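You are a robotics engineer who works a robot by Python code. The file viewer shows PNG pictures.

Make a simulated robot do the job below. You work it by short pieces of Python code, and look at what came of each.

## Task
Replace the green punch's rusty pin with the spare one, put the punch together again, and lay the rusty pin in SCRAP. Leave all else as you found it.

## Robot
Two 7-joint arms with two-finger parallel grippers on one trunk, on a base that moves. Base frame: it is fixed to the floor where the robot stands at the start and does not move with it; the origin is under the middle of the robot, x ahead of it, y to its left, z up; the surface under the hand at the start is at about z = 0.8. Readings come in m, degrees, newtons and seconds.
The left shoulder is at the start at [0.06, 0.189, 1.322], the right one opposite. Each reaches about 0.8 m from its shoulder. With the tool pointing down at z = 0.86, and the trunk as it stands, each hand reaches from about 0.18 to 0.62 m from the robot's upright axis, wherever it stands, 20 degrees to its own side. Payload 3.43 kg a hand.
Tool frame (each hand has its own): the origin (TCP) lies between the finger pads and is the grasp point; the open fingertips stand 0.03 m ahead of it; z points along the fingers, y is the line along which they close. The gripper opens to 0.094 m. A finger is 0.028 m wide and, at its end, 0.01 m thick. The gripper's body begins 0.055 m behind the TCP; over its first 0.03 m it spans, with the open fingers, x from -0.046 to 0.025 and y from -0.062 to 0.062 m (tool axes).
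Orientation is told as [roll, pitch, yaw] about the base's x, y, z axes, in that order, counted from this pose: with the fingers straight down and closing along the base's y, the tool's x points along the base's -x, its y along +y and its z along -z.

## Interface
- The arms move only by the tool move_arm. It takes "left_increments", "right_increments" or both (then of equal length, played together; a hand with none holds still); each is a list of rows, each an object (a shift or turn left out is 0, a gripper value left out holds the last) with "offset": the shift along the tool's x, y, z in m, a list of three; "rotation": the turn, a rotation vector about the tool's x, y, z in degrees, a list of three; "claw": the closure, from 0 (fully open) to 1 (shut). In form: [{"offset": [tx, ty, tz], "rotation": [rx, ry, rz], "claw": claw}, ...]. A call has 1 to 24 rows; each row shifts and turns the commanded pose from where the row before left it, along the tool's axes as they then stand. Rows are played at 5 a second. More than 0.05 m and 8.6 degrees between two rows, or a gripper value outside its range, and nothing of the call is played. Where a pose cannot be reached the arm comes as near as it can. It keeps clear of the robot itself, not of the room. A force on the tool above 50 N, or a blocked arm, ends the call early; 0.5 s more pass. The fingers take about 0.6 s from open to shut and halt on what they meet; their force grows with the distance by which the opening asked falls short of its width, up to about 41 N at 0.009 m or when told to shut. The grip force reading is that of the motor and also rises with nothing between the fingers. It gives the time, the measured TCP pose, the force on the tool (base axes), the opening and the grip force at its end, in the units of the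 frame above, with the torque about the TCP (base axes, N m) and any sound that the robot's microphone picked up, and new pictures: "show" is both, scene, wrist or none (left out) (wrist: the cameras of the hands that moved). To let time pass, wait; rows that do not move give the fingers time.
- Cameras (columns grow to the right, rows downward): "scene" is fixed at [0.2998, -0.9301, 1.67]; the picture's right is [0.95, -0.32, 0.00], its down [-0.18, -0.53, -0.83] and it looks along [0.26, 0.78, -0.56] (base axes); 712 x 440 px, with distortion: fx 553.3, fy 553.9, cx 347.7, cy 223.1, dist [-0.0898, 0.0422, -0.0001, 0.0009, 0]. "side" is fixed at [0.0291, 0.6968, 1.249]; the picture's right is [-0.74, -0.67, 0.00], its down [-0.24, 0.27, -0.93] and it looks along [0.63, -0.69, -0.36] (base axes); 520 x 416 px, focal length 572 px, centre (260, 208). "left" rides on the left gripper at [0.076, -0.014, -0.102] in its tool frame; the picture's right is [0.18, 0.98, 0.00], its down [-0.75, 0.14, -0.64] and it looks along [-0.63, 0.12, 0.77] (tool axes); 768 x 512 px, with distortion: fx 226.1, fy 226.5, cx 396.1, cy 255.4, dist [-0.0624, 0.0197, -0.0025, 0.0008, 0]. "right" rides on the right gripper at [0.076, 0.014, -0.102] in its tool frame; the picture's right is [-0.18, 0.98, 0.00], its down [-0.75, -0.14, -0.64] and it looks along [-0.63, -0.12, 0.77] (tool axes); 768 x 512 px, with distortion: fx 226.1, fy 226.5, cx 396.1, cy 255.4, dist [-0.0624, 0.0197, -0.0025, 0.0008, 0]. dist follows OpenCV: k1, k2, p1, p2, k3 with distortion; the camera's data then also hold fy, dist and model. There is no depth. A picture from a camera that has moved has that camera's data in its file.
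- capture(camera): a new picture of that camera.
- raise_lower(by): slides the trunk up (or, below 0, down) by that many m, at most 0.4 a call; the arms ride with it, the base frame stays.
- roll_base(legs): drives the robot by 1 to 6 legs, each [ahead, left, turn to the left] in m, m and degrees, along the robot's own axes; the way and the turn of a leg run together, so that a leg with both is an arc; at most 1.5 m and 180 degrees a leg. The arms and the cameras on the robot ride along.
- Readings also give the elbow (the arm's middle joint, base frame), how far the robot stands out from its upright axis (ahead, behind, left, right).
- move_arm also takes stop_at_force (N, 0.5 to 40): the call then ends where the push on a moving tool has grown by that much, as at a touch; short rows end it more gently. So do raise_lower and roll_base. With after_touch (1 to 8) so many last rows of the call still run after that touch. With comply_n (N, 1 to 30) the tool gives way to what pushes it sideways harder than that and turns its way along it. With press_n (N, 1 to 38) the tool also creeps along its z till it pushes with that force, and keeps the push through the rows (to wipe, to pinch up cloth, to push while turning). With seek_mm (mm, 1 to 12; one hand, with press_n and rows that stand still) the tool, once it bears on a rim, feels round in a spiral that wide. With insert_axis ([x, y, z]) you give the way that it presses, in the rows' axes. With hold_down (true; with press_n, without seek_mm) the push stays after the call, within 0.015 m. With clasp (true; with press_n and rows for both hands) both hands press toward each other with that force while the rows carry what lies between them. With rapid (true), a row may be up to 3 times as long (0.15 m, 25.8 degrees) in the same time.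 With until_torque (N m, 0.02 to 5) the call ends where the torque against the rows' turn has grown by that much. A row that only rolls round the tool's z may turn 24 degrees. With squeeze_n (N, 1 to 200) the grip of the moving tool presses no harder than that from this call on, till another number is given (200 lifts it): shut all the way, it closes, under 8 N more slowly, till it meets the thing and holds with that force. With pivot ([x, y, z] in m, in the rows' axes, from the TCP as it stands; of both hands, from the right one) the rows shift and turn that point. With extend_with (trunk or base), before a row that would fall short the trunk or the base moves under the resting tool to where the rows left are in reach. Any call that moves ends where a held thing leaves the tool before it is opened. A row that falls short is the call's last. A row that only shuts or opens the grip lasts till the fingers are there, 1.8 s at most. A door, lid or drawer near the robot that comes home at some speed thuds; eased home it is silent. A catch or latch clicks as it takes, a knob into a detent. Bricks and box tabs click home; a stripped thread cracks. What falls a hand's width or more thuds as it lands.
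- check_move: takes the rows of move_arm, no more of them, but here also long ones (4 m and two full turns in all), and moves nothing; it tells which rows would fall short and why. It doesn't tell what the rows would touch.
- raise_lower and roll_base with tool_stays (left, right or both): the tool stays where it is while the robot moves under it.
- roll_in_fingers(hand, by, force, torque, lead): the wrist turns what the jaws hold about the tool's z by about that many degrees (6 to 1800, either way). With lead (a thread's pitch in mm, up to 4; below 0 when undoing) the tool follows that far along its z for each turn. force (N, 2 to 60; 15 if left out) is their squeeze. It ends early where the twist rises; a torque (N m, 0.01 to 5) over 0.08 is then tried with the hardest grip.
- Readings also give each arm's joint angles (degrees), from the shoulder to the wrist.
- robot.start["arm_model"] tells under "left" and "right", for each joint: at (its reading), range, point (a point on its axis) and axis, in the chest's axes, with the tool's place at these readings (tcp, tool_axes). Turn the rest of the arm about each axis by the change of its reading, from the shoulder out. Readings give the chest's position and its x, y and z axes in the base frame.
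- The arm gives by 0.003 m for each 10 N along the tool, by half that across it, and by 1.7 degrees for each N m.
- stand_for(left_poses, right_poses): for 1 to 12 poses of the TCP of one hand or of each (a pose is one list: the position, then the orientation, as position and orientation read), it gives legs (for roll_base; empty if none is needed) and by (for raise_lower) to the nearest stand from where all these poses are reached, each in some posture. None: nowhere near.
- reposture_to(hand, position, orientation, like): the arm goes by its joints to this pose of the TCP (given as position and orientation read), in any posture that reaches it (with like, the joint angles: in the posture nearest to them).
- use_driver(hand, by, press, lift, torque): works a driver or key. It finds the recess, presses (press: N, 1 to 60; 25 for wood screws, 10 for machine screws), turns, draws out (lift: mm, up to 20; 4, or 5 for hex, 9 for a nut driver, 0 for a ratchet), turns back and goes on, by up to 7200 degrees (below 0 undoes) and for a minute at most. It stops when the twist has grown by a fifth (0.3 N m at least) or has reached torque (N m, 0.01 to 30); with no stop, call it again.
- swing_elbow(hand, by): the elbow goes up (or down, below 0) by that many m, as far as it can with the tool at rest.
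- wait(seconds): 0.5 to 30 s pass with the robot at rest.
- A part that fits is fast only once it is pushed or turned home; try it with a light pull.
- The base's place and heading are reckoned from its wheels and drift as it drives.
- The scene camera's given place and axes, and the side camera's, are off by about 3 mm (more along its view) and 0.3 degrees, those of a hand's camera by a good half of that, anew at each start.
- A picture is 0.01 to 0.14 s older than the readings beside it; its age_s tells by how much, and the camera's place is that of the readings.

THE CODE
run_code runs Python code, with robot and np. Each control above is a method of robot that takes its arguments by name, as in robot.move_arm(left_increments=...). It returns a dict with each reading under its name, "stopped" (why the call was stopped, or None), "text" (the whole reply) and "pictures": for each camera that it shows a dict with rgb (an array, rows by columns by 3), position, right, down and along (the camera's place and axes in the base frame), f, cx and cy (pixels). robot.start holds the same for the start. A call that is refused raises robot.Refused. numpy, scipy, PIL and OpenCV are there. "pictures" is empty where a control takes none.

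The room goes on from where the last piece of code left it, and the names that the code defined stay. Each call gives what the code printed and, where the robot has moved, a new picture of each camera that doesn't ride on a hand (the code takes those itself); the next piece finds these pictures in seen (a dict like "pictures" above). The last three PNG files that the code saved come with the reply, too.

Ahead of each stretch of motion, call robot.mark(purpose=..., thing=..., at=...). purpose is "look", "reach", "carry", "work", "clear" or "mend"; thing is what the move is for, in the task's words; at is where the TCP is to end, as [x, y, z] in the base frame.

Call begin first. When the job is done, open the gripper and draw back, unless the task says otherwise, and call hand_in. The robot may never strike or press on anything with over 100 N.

Request:
begin()

```text
The code runs in /workdir/runs/start0.
t: 0.0
left_position: [0.3801, 0.343, 1.1073]
left_orientation: [0.1, 0.1, 0.0]
left_contact_force: [-0.5, 0.3, 0.3]
left_wrist_torque: [0.0, 0.01, 0.0]
left_opening: 0.0938
left_grasp_force: 0.1
left_joint angles: [25.8, 26.6, 20.7, 108.6, 0.0, 24.1, -25.8]
left_elbow: [0.2518, 0.2838, 1.5452]
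right_position: [0.3447, -0.0618, 1.1291]
right_orientation: [0.0, 0.1, 0.1]
right_contact_force: [-0.5, -0.7, -1.6]
right_wrist_torque: [-0.02, -0.04, 0.01]
right_opening: 0.094
right_grasp_force: 0.0
right_joint angles: [-24.2, 18.2, 20.9, 118.9, 0.0, 22.0, 24.2]
right_elbow: [0.2231, -0.1163, 1.5715]
trunk travel left (down, up): [-0.894, 0.096]
robot x, y, heading: [-0.0001, -0.0003, -0.1]
stands out: [0.433, 0.23, 0.405, 0.274]
chest position: [0.0019, 0.0028, 1.3205]
chest axes: [[1.0, 0.0, -0.0014], [0.0, 1.0, -0.0009], [0.0014, 0.0009, 1.0]]
at 0 s; pictures: scene, side
```

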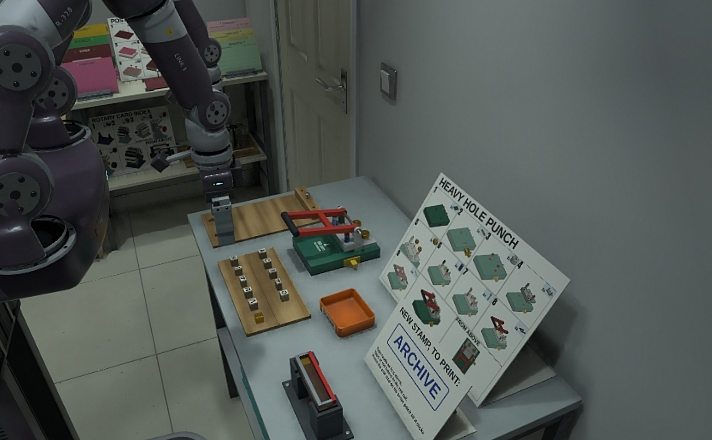

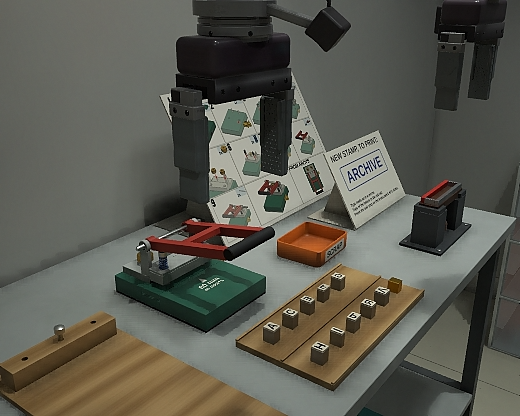

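```python
from PIL import Image
import cv2, json
print(robot.start.keys())
print([m for m in dir(robot) if not m.startswith('_')])
P={}
for c in ['scene','side','left','right']:
    r=robot.capture(camera=c)
    P[c]=r['pictures'][c]
    print(c,{k:v for k,v in P[c].items() if k!='rgb'})
def save(name,img,box=None,s=1):
    im=Image.fromarray(np.asarray(img).astype(np.uint8))
    if box: im=im.crop(box)
    if s!=1: im=im.resize((int(im.width*s),int(im.height*s)),Image.LANCZOS)
    im.save(name)
save('a.png',P['left']['rgb'],s=2)
save('b.png',P['right']['rgb'],s=2)
save('c.png',P['scene']['rgb'],(360,160,580,420),s=5)
print(robot.start['arm_model'])
```

```text
dict_keys(['stopped', 'text', 't', 'left_position', 'left_orientation', 'left_contact_force', 'left_wrist_torque', 'left_opening', 'left_grasp_force', 'left_joint angles', 'left_elbow', 'right_position', 'right_orientation', 'right_contact_force', 'right_wrist_torque', 'right_opening', 'right_grasp_force', 'right_joint angles', 'right_elbow', 'trunk travel left (down, up)', 'robot x, y, heading', 'stands out', 'chest position', 'chest axes', 'pictures', 'arm_model'])
['Refused', 'start']
scene {'position': array([ 0.2998, -0.9301,  1.67  ]), 'right': array([ 0.9474, -0.32  ,  0.    ]), 'down': array([-0.1798, -0.5322, -0.8273]), 'along': array([ 0.2648,  0.7838, -0.5617]), 'f': 553.3, 'cx': 347.7, 'cy': 223.1, 'fy': 553.9, 'dist': array([-0.0898,  0.0422, -0.0001,  0.0009,  0.    ]), 'model': 'radial', 'age_s': 0.071}
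side {'position': array([0.0291, 0.6968, 1.249 ]), 'right': array([-0.7411, -0.6714,  0.    ]), 'down': array([-0.2449,  0.2703, -0.9311]), 'along': array([ 0.6252, -0.69  , -0.3647]), 'f': 571.5, 'cx': 260.0, 'cy': 208.0, 'age_s': 0.073}
left {'position': array([0.3022, 0.3311, 1.2079]), 'right': array([-0.1843,  0.9829, -0.001 ]), 'down': array([0.754 , 0.1419, 0.6414]), 'along': array([ 0.6306,  0.1174, -0.7671]), 'f': 226.1, 'cx': 396.1, 'cy': 255.4, 'fy': 226.5, 'dist': array([-0.0624,  0.0197, -0.0025,  0.0008,  0.    ]), 'model': 'radial', 'age_s': 0.039}
right {'position': array([ 0.268 , -0.0447,  1.2312]), 'right': array([ 1.832e-01,  9.830e-01, -5.000e-04]), 'down': array([ 0.755 , -0.1403,  0.6405]), 'along': array([ 0.6295, -0.1177, -0.768 ]), 'f': 226.1, 'cx': 396.1, 'cy': 255.4, 'fy': 226.5, 'dist': array([-0.0624,  0.0197, -0.0025,  0.0008,  0.    ]), 'model': 'radial', 'age_s': 0.039}
{'left': {'at': [25.78, 26.56, 20.71, 108.64, 0.02, 24.07, -25.8], 'range': [[-129.0, 129.0], [-18.0, 155.0], [-26.0, 95.0], [2.0, 147.0], [-164.0, 164.0], [-115.0, 55.0], [-172.0, 172.0]], 'point': [[0.0583, 0.1878, -0.0994], [0.0582, 0.1877, 0.0006], [0.1219, 0.2184, 0.1428], [0.248, 0.2793, 0.2253], [0.3084, 0.3085, 0.1605], [0.3762, 0.3413, -0.0073], [0.3763, 0.3414, -0.0773]], 'axis': [[-0.0014, -0.0009, 1.0], [-0.435, 0.9004, 0.0002], [-0.435, 0.9004, 0.0002], [-0.435, 0.9004, 0.0002], [-0.3689, -0.1784, 0.9122], [-0.4352, 0.9003, 0.0001], [-0.0018, -0.0009, 1.0]], 'slides': [False, False, False, False, False, False, False], 'tcp': [0.3766, 0.3415, -0.2123], 'tool_axes': [[-1.0, 0.0, -0.0018], [0.0, 1.0, 0.0009], [0.0018, 0.0009, -1.0]]}, 'right': {'at': [-24.15, 18.22, 20.89, 118.87, -0.03, 22.0, 24.17], 'range': [[-129.0, 129.0], [-18.0, 155.0], [-26.0, 95.0], [2.0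, 147.0], [-164.0, 164.0], [-115.0, 55.0], [-172.0, 172.0]], 'point': [[0.0583, -0.1899, -0.0997], [0.0582, -0.19, 0.0003], [0.1033, -0.1698, 0.1512], [0.2191, -0.1179, 0.2527], [0.2781, -0.0914, 0.1856], [0.3412, -0.0631, 0.0152], [0.3414, -0.063, -0.0548]], 'axis': [[0.0014, 0.0009, -1.0], [-0.4091, 0.9125, 0.0002], [-0.4091, 0.9125, 0.0002], [-0.4091, 0.9125, 0.0002], [0.3433, 0.1542, -0.9265], [-0.4096, 0.9123, 0.0], [0.0017, 0.0008, -1.0]], 'slides': [False, False, False, False, False, False, False], 'tcp': [0.3416, -0.0629, -0.1898], 'tool_axes': [[-1.0, -0.0001, -0.0017], [-0.0001, 1.0, 0.0008], [0.0017, 0.0008, -1.0]]}}
at 0 s; pictures: a.png, b.png, c.png
```

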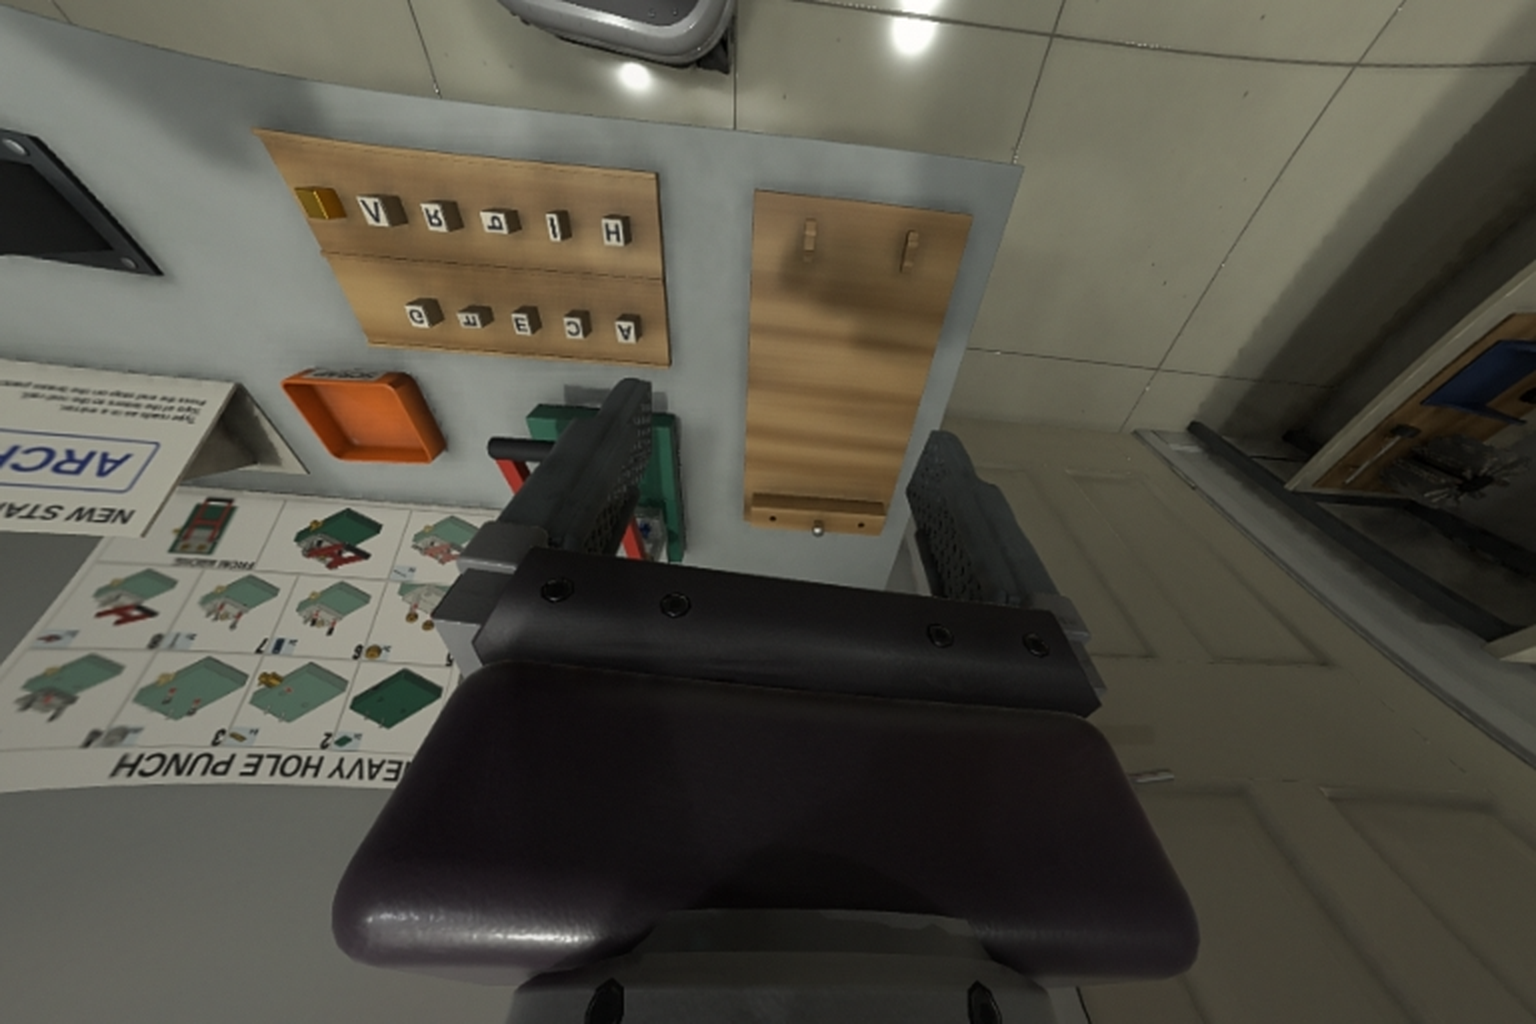

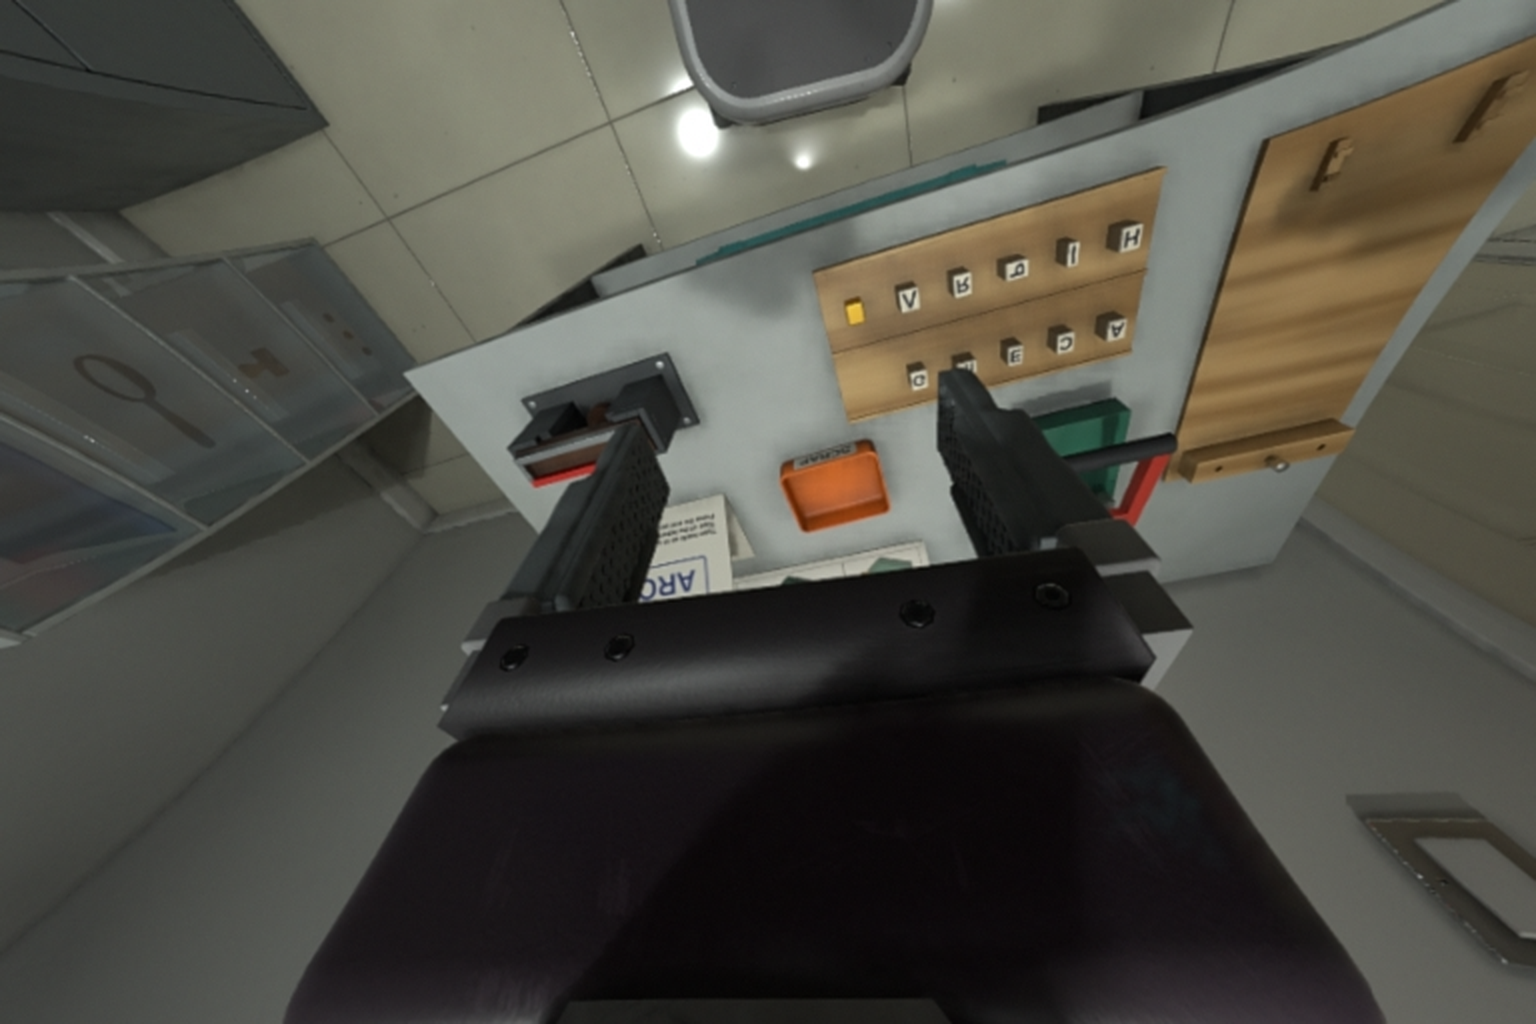

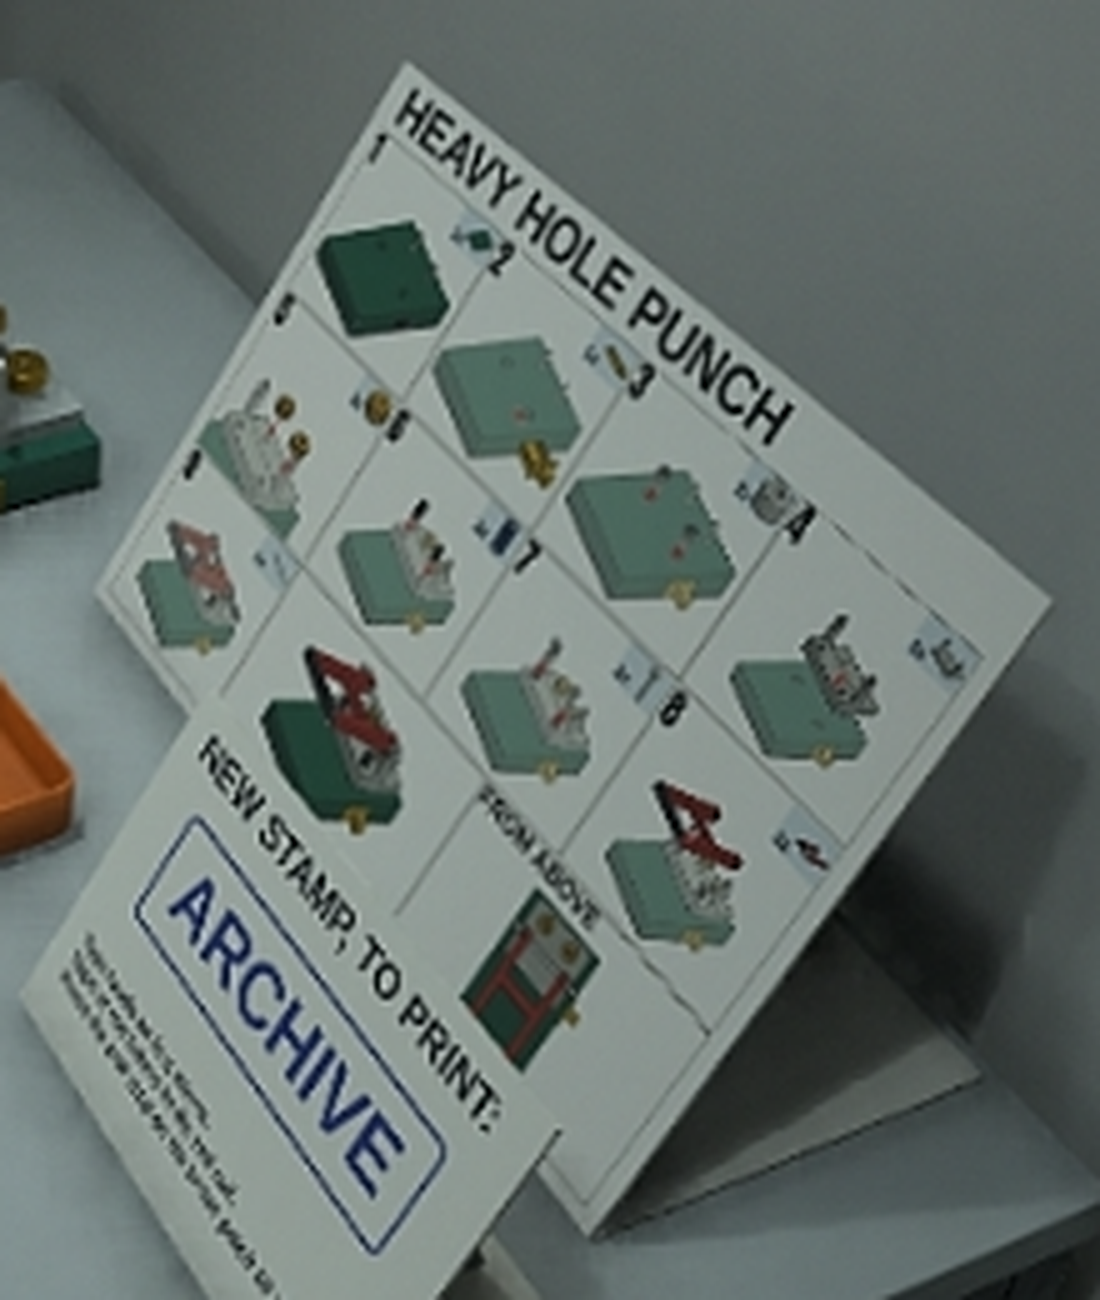

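```python
def avg(c,n=8):
    L=[];p=None
    for i in range(n):
        p=robot.capture(camera=c)['pictures'][c]; L.append(p['rgb'].astype(float))
    p=dict(p); p['rgb']=np.mean(L,0); return p
def save(name,img,box=None,s=1,g=1.0,rot=0):
    a=np.clip(np.asarray(img,float),0,255); a=255*(a/255)**g
    if box: a=a[box[1]:box[3],box[0]:box[2]]
    if s!=1: a=cv2.resize(a,None,fx=s,fy=s,interpolation=cv2.INTER_CUBIC)
    a=np.clip(a,0,255).astype(np.uint8)
    if rot: a=np.rot90(a,rot)
    Image.fromarray(a).save(name)
A0={c:avg(c,8) for c in ['scene','side','left','right']}
save('a.png',A0['scene']['rgb'],(270,180,400,290),s=10,g=0.7)
save('b.png',A0['side']['rgb'],(105,200,285,340),s=8,g=0.7)
save('c.png',A0['side']['rgb'],(0,290,200,416),s=7,g=0.7)
```

```text
at 0 s; pictures: a.png, b.png, c.png
```

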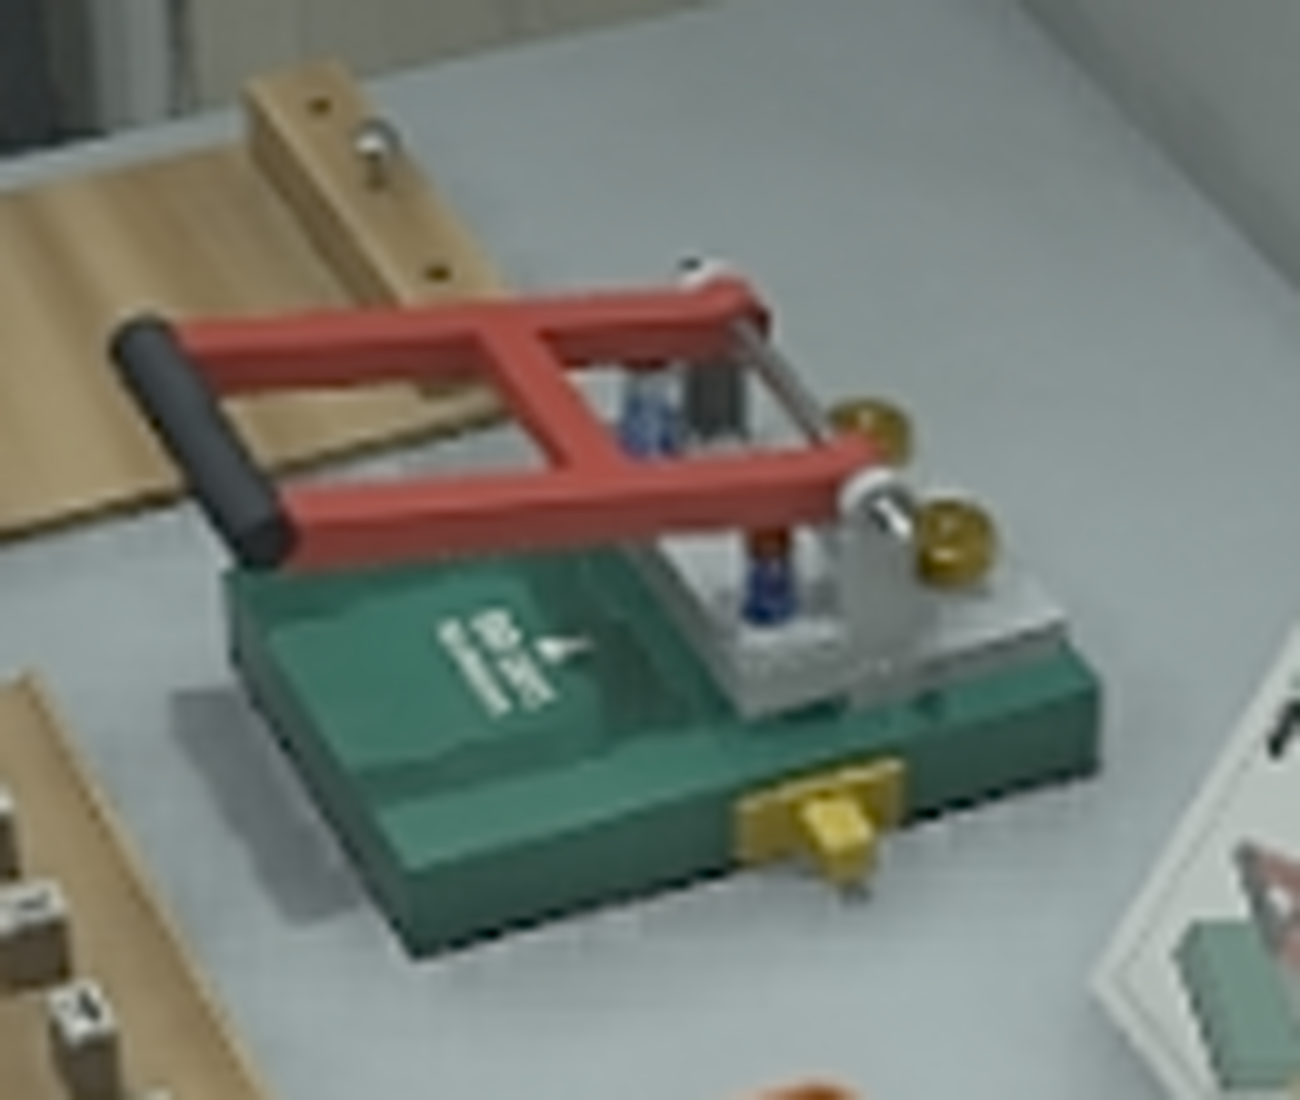

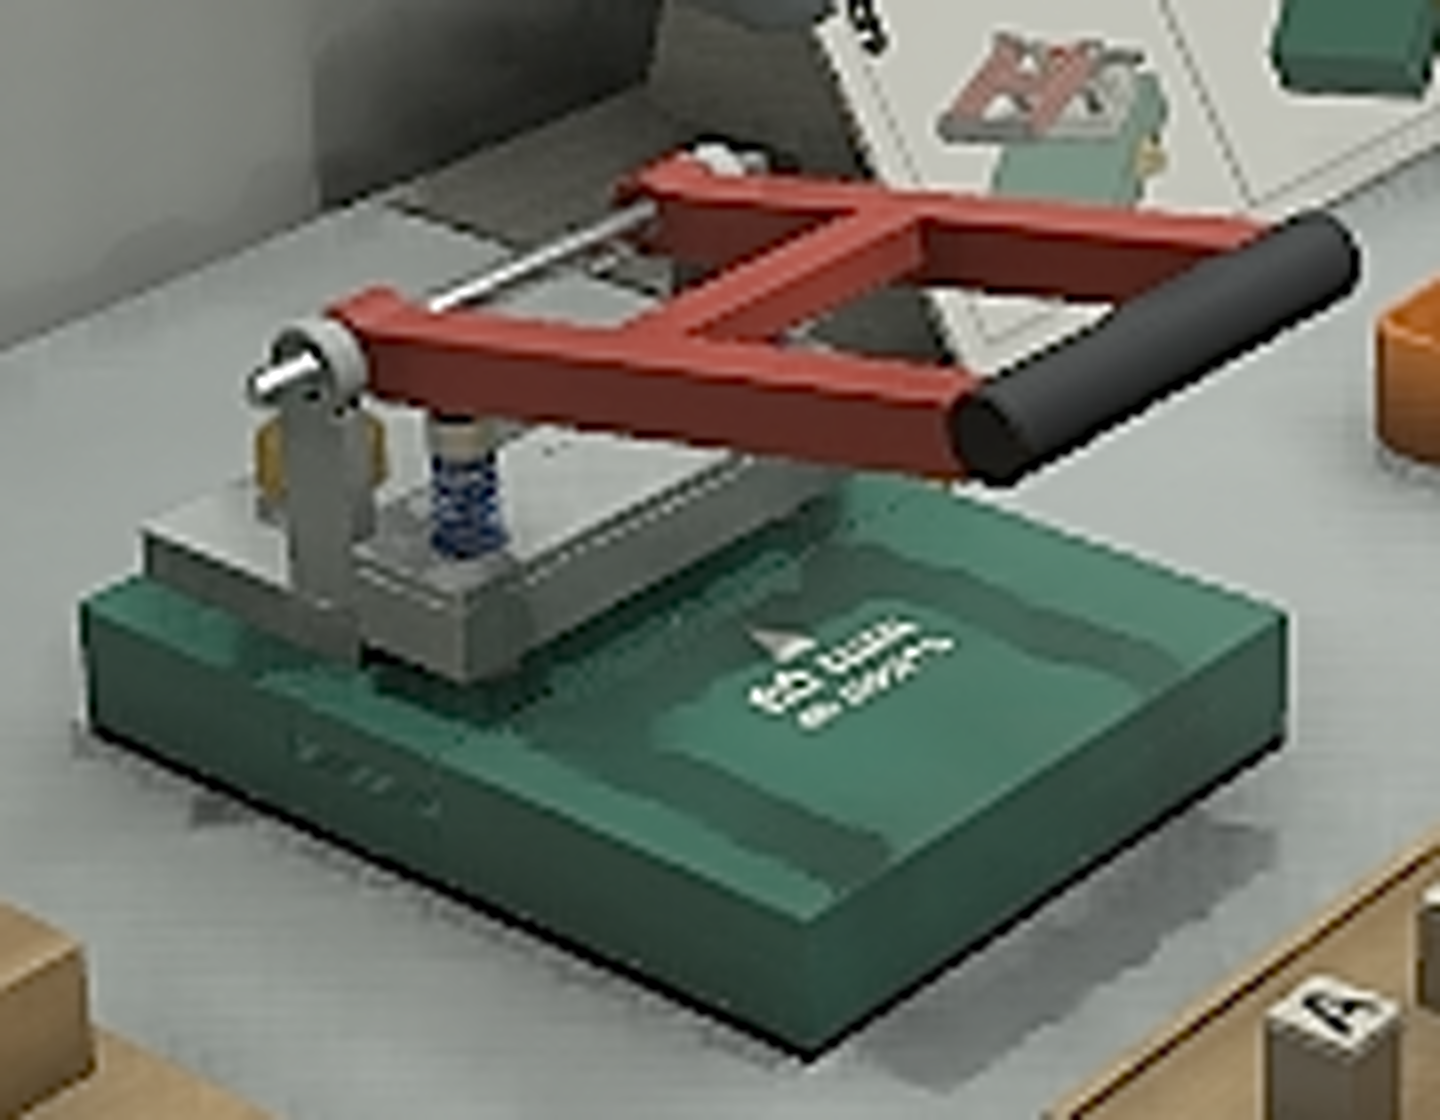

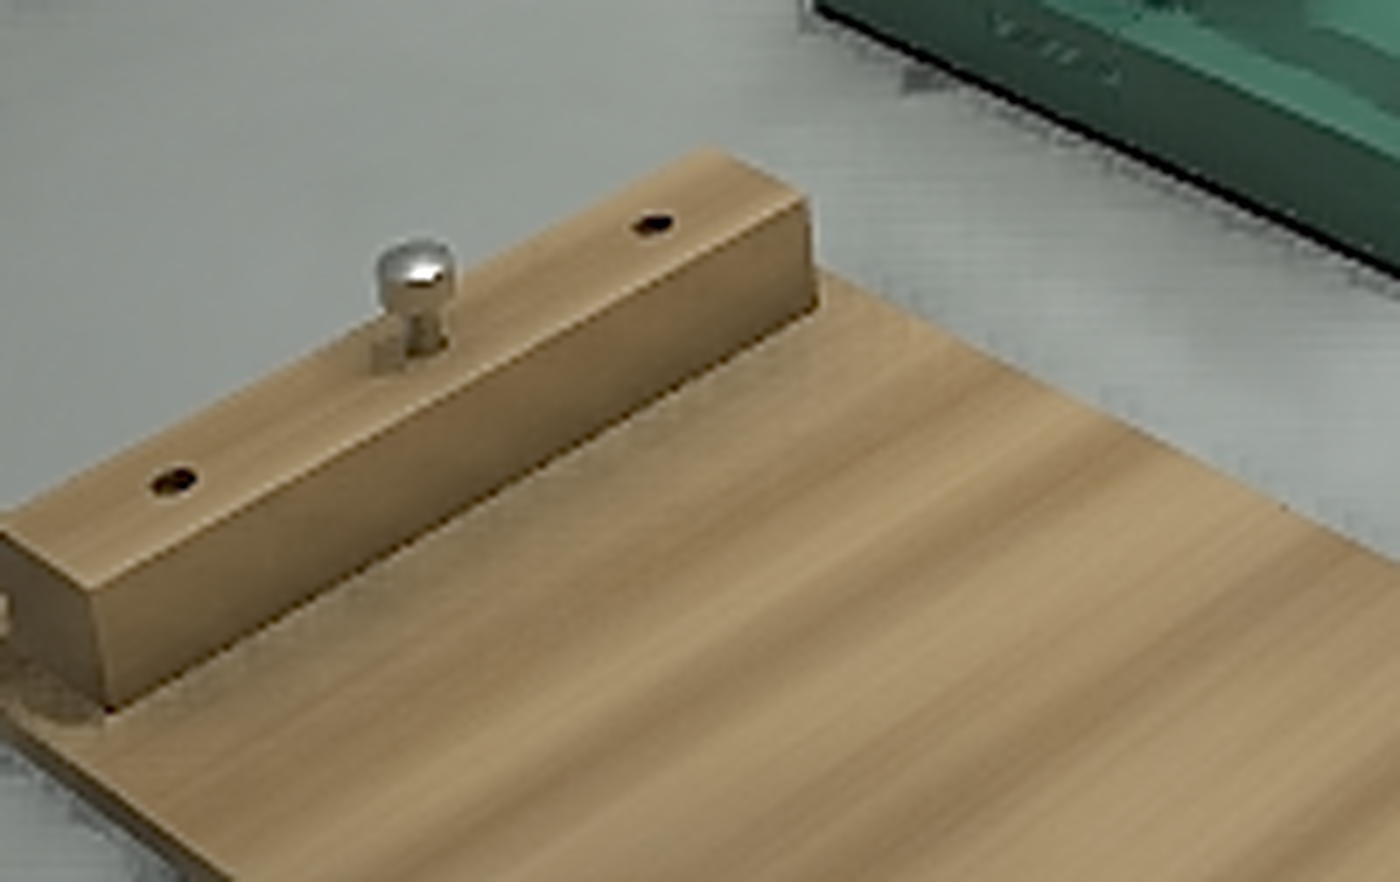

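```python
from scipy.spatial.transform import Rotation as Rot
from scipy.optimize import least_squares
np.set_printoptions(precision=4,suppress=True,linewidth=160)
def KD(p):
    K=np.array([[p['f'],0,p['cx']],[0,p.get('fy',p['f']),p['cy']],[0,0,1.]])
    D=np.array(p.get('dist',np.zeros(5)),float)
    R=np.array([p['right'],p['down'],p['along']],float)
    u,s,vt=np.linalg.svd(R); R=u@vt
    return K,D,R,np.array(p['position'],float)
def proj(p,X):
    K,D,R,C=KD(p); X=np.atleast_2d(np.array(X,float))
    Y=(X-C)@R.T; x=Y[:,0]/Y[:,2]; y=Y[:,1]/Y[:,2]; r2=x*x+y*y
    k=1+D[0]*r2+D[1]*r2*r2+D[4]*r2**3
    xd=x*k+2*D[2]*x*y+D[3]*(r2+2*x*x); yd=y*k+D[2]*(r2+2*y*y)+2*D[3]*x*y
    return np.stack([K[0,0]*xd+K[0,2],K[1,1]*yd+K[1,2]],1)
def ray(p,uv):
    K,D,R,C=KD(p)
    n=cv2.undistortPointsIter(np.array([[uv]],float),K,D,None,None,(3,100,1e-9))[0,0]
    d=R.T@np.array([n[0],n[1],1.]); return C,d/np.linalg.norm(d)
def onz(p,uv,z):
    C,d=ray(p,uv); return C+d*(z-C[2])/d[2]
def tri(obs):
    M=np.zeros((3,3));b=np.zeros(3)
    for p,uv in obs:
        C,d=ray(p,uv); Q=np.eye(3)-np.outer(d,d); M+=Q;b+=Q@C
    X=np.linalg.solve(M,b)
    return X,[np.round(proj(p,X)[0]-np.array(uv),1) for p,uv in obs]
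sc=lambda x,y:(A0['scene'],(270+x/10-.5,180+y/10-.5))
sd=lambda x,y:(A0['side'],(105+x/8-.5,200+y/8-.5))
sd2=lambda x,y:(A0['side'],(0+x/7-.5,290+y/7-.5))
lf=lambda x,y:(A0['left'],(x/2-.5,y/2-.5))
rt=lambda x,y:(A0['right'],(x/2-.5,y/2-.5))
pts={'base near right top':[sc(410,872),sd(1288,613),lf(527,417)],
'base near left top':[sc(225,572),sd(808,920),lf(679,424),rt(1131,411)],
'base near right bot':[sc(415,960),sd(1283,745)],
'rod left end':[sc(688,266),sd(258,388)],
'rod right end':[sc(905,522),sd(762,158)],
'handle right end':[sc(262,540),sd(1330,250),lf(491,448)],
'handle left end':[sc(143,345),sd(985,440),rt(1174,443)],
'spare head':[sc(375,138),sd2(416,258),lf(818,531),rt(1283,466)],
'left spring base':[sc(652,445),sd(470,548)],
'hole L':[sc(319,105),sd2(174,481),lf(861,525),rt(1320,447)],
'hole R':[sc(436,272),sd2(652,224),lf(772,519),rt(1219,469)],
}
for k,v in pts.items(): print(k,*tri(v))
# poster rectify
def rect(p,c,W=1400,H=1100):
    Hm=cv2.getPerspectiveTransform(np.float32([[0,0],[W,0],[W,H],[0,H]]),np.float32(c))
    return cv2.warpPerspective(p['rgb'].astype(np.float32),Hm,(W,H),flags=cv2.WARP_INVERSE_MAP|cv2.INTER_CUBIC)
c=np.array([[407,62],[1052,598],[595,1238],[95,592]])/5+[360,160]
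save('a.png',rect(A0['scene'],c),g=0.8)
save('b.png',A0['left']['rgb'],(0,240,250,400),s=6,g=0.7,rot=2)
save('c.png',A0['side']['rgb'],(150,60,340,250),s=7,g=0.7)
```

```text
base near right top [0.5535 0.1082 0.8205] [array([-0.2, -1. ]), array([-1.3,  3.5]), array([-3.1,  0.4])]
base near left top [0.5376 0.2529 0.8207] [array([-2.1, -2.2]), array([-3.2,  6.5]), array([-4.6,  1.5]), array([-1.9,  0.6])]
base near right bot [0.5542 0.104  0.7941] [array([ 0.4, -0.5]), array([0.8, 0.6])]
rod left end [0.6744 0.2527 0.885 ] [array([ 0.5, -0.9]), array([1.2, 1.3])]
rod right end [0.6865 0.1181 0.8873] [array([ 0.2, -0.4]), array([0.5, 0.5])]
handle right end [0.5263 0.1275 0.9131] [array([-0.1, -0.9]), array([-1.2,  2.9]), array([-3.1,  0.2])]
handle left end [0.5154 0.225  0.9147] [array([-2. , -2.3]), array([-0.8,  2.6]), array([-5.3,  2. ])]
spare head [0.6233 0.4157 0.8459] [array([-2.1, -2.2]), array([-0.7,  5. ]), array([-1.2,  0.5]), array([-4.4,  2.2])]
left spring base [0.6539 0.2236 0.8492] [array([ 0.2, -0.3]), array([0.5, 0.5])]
hole L [0.6196 0.4653 0.8286] [array([-1.8, -1.7]), array([-0.7,  4.2]), array([-1. ,  0.1]), array([-3.8,  2.2])]
hole R [0.6289 0.3661 0.8284] [array([-1.6, -2.1]), array([-0.7,  3.8]), array([-0.8, -0. ]), array([-3.5,  1.6])]
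at 0 s; pictures: a.png, b.png, c.png
```

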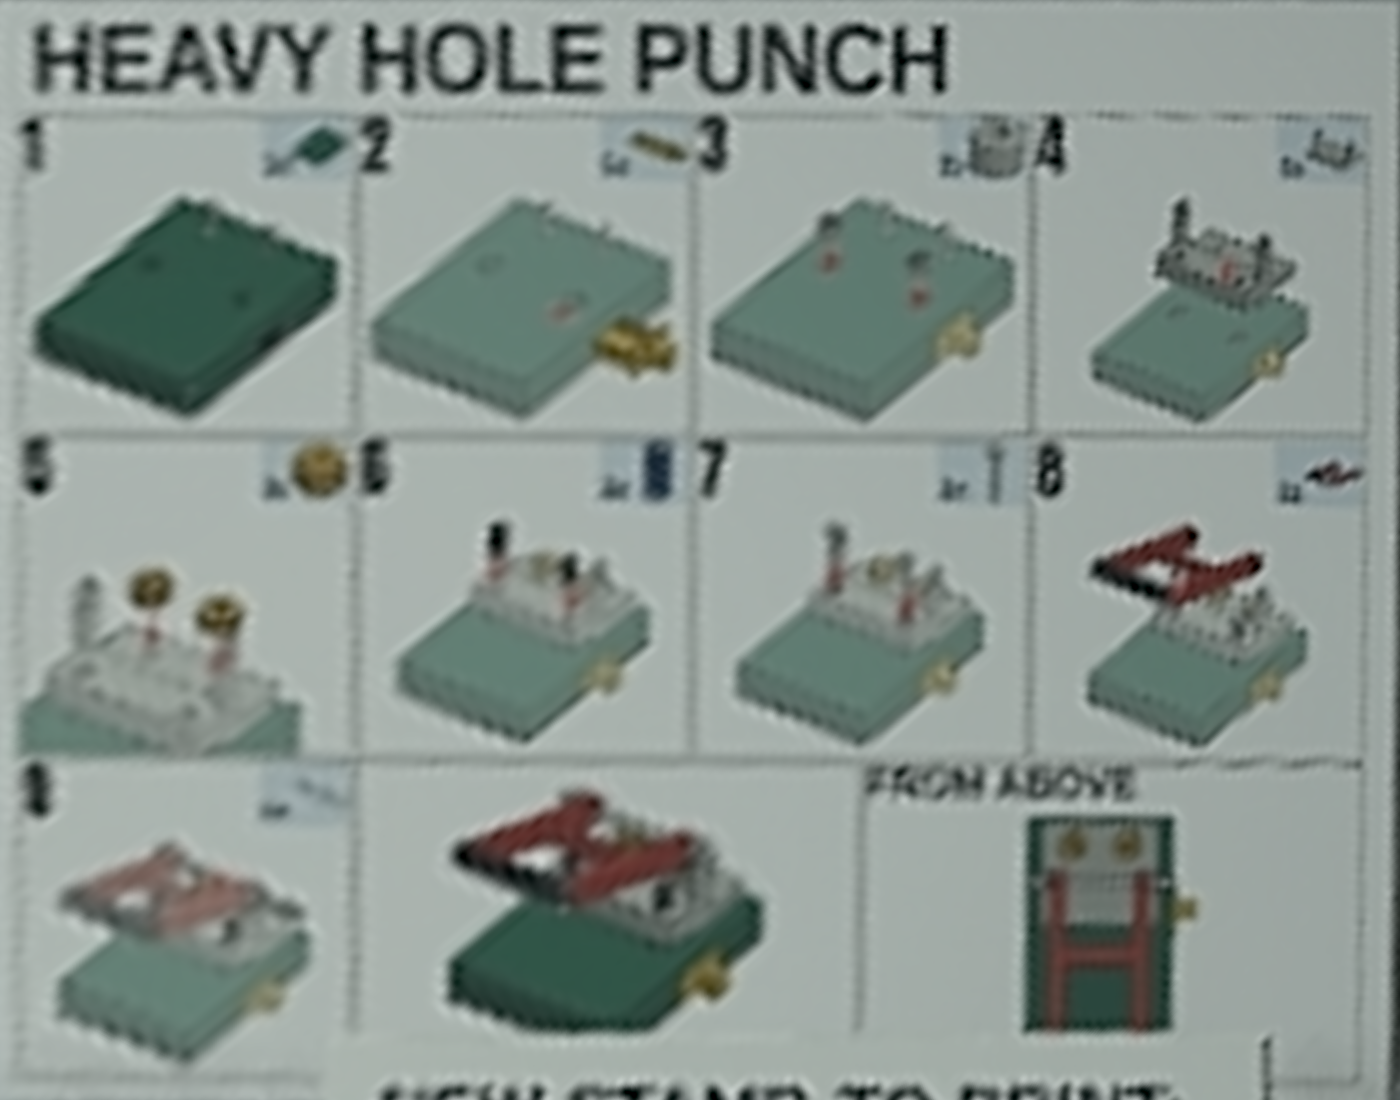

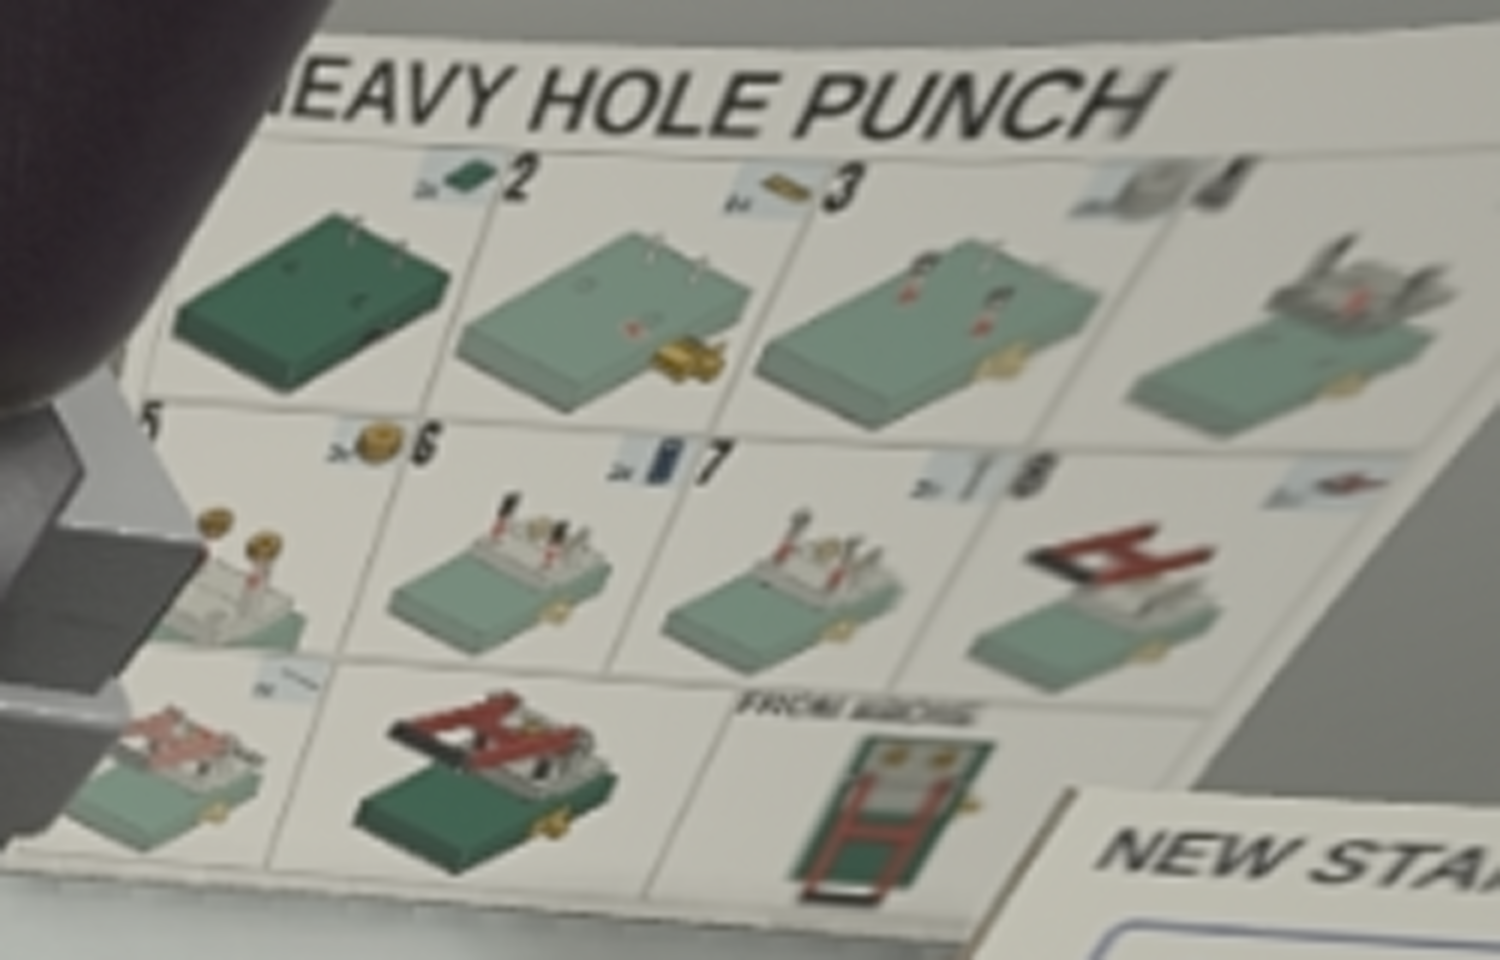

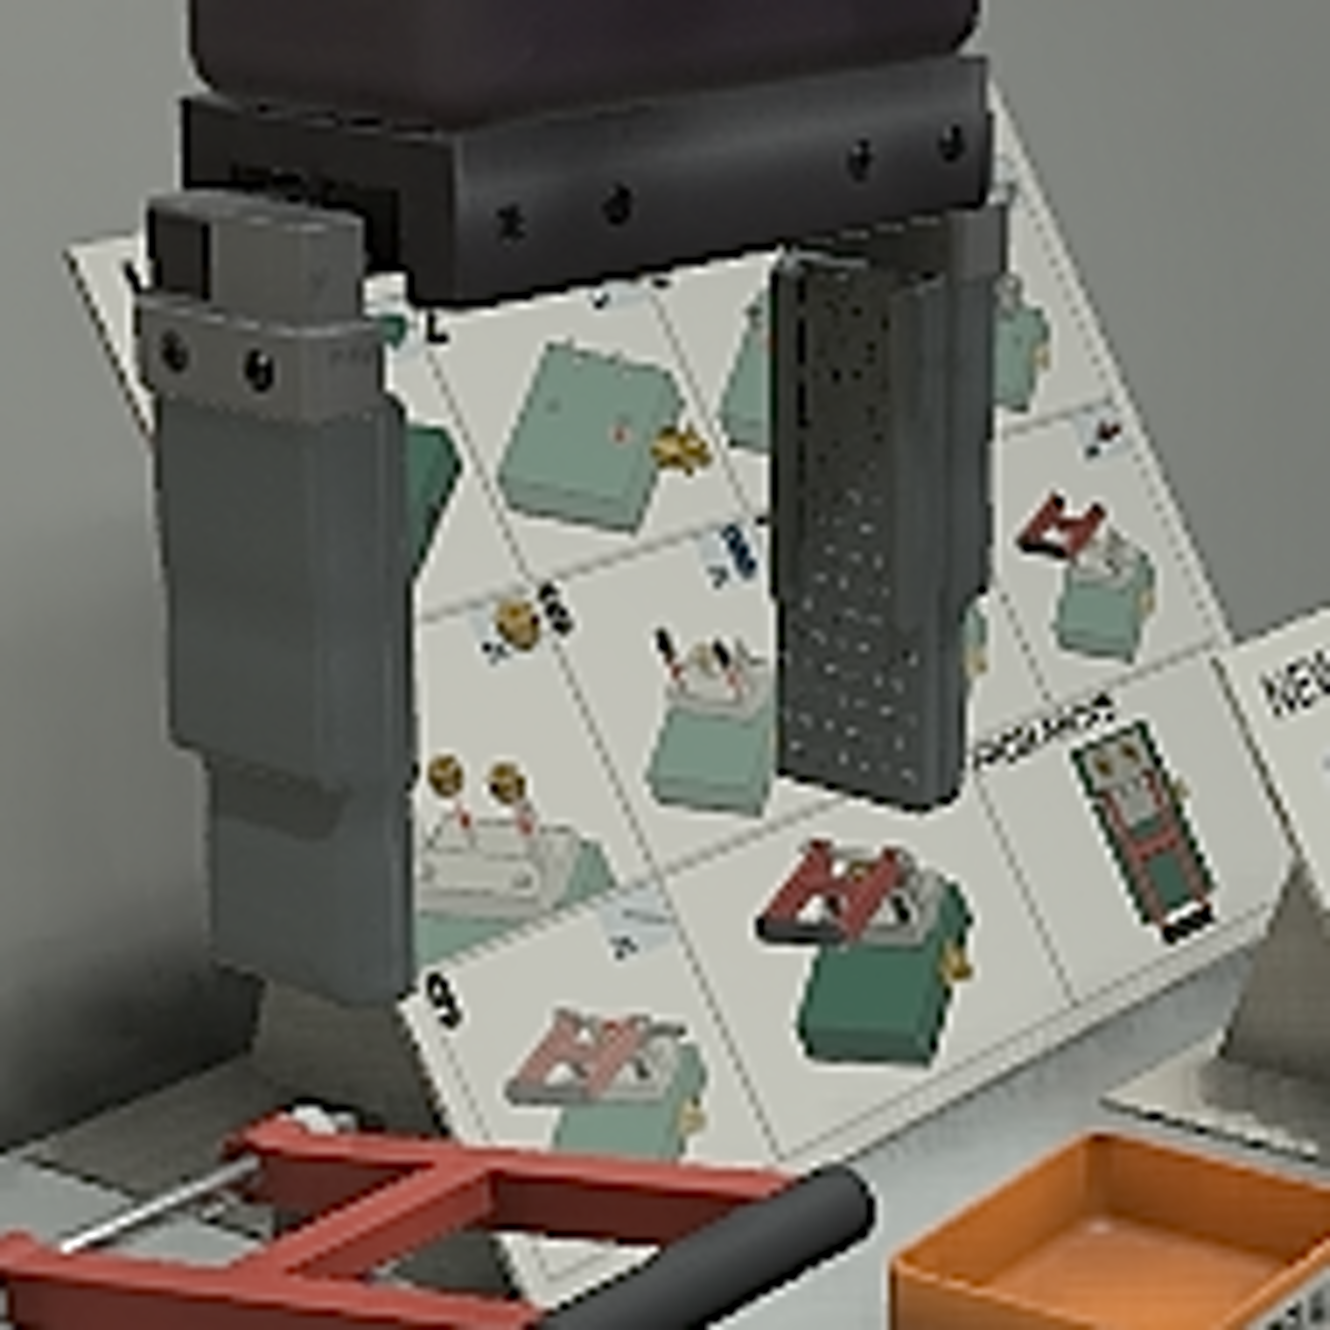

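```python
save('a.png',A0['scene']['rgb'],(170,160,470,440),s=5,g=0.7)
save('b.png',A0['side']['rgb'],(200,110,520,416),s=4.5,g=0.7)
save('c.png',A0['right']['rgb'],(330,0,768,310),s=3.5,g=0.8)
```

```text
at 0 s; pictures: a.png, b.png, c.png
```

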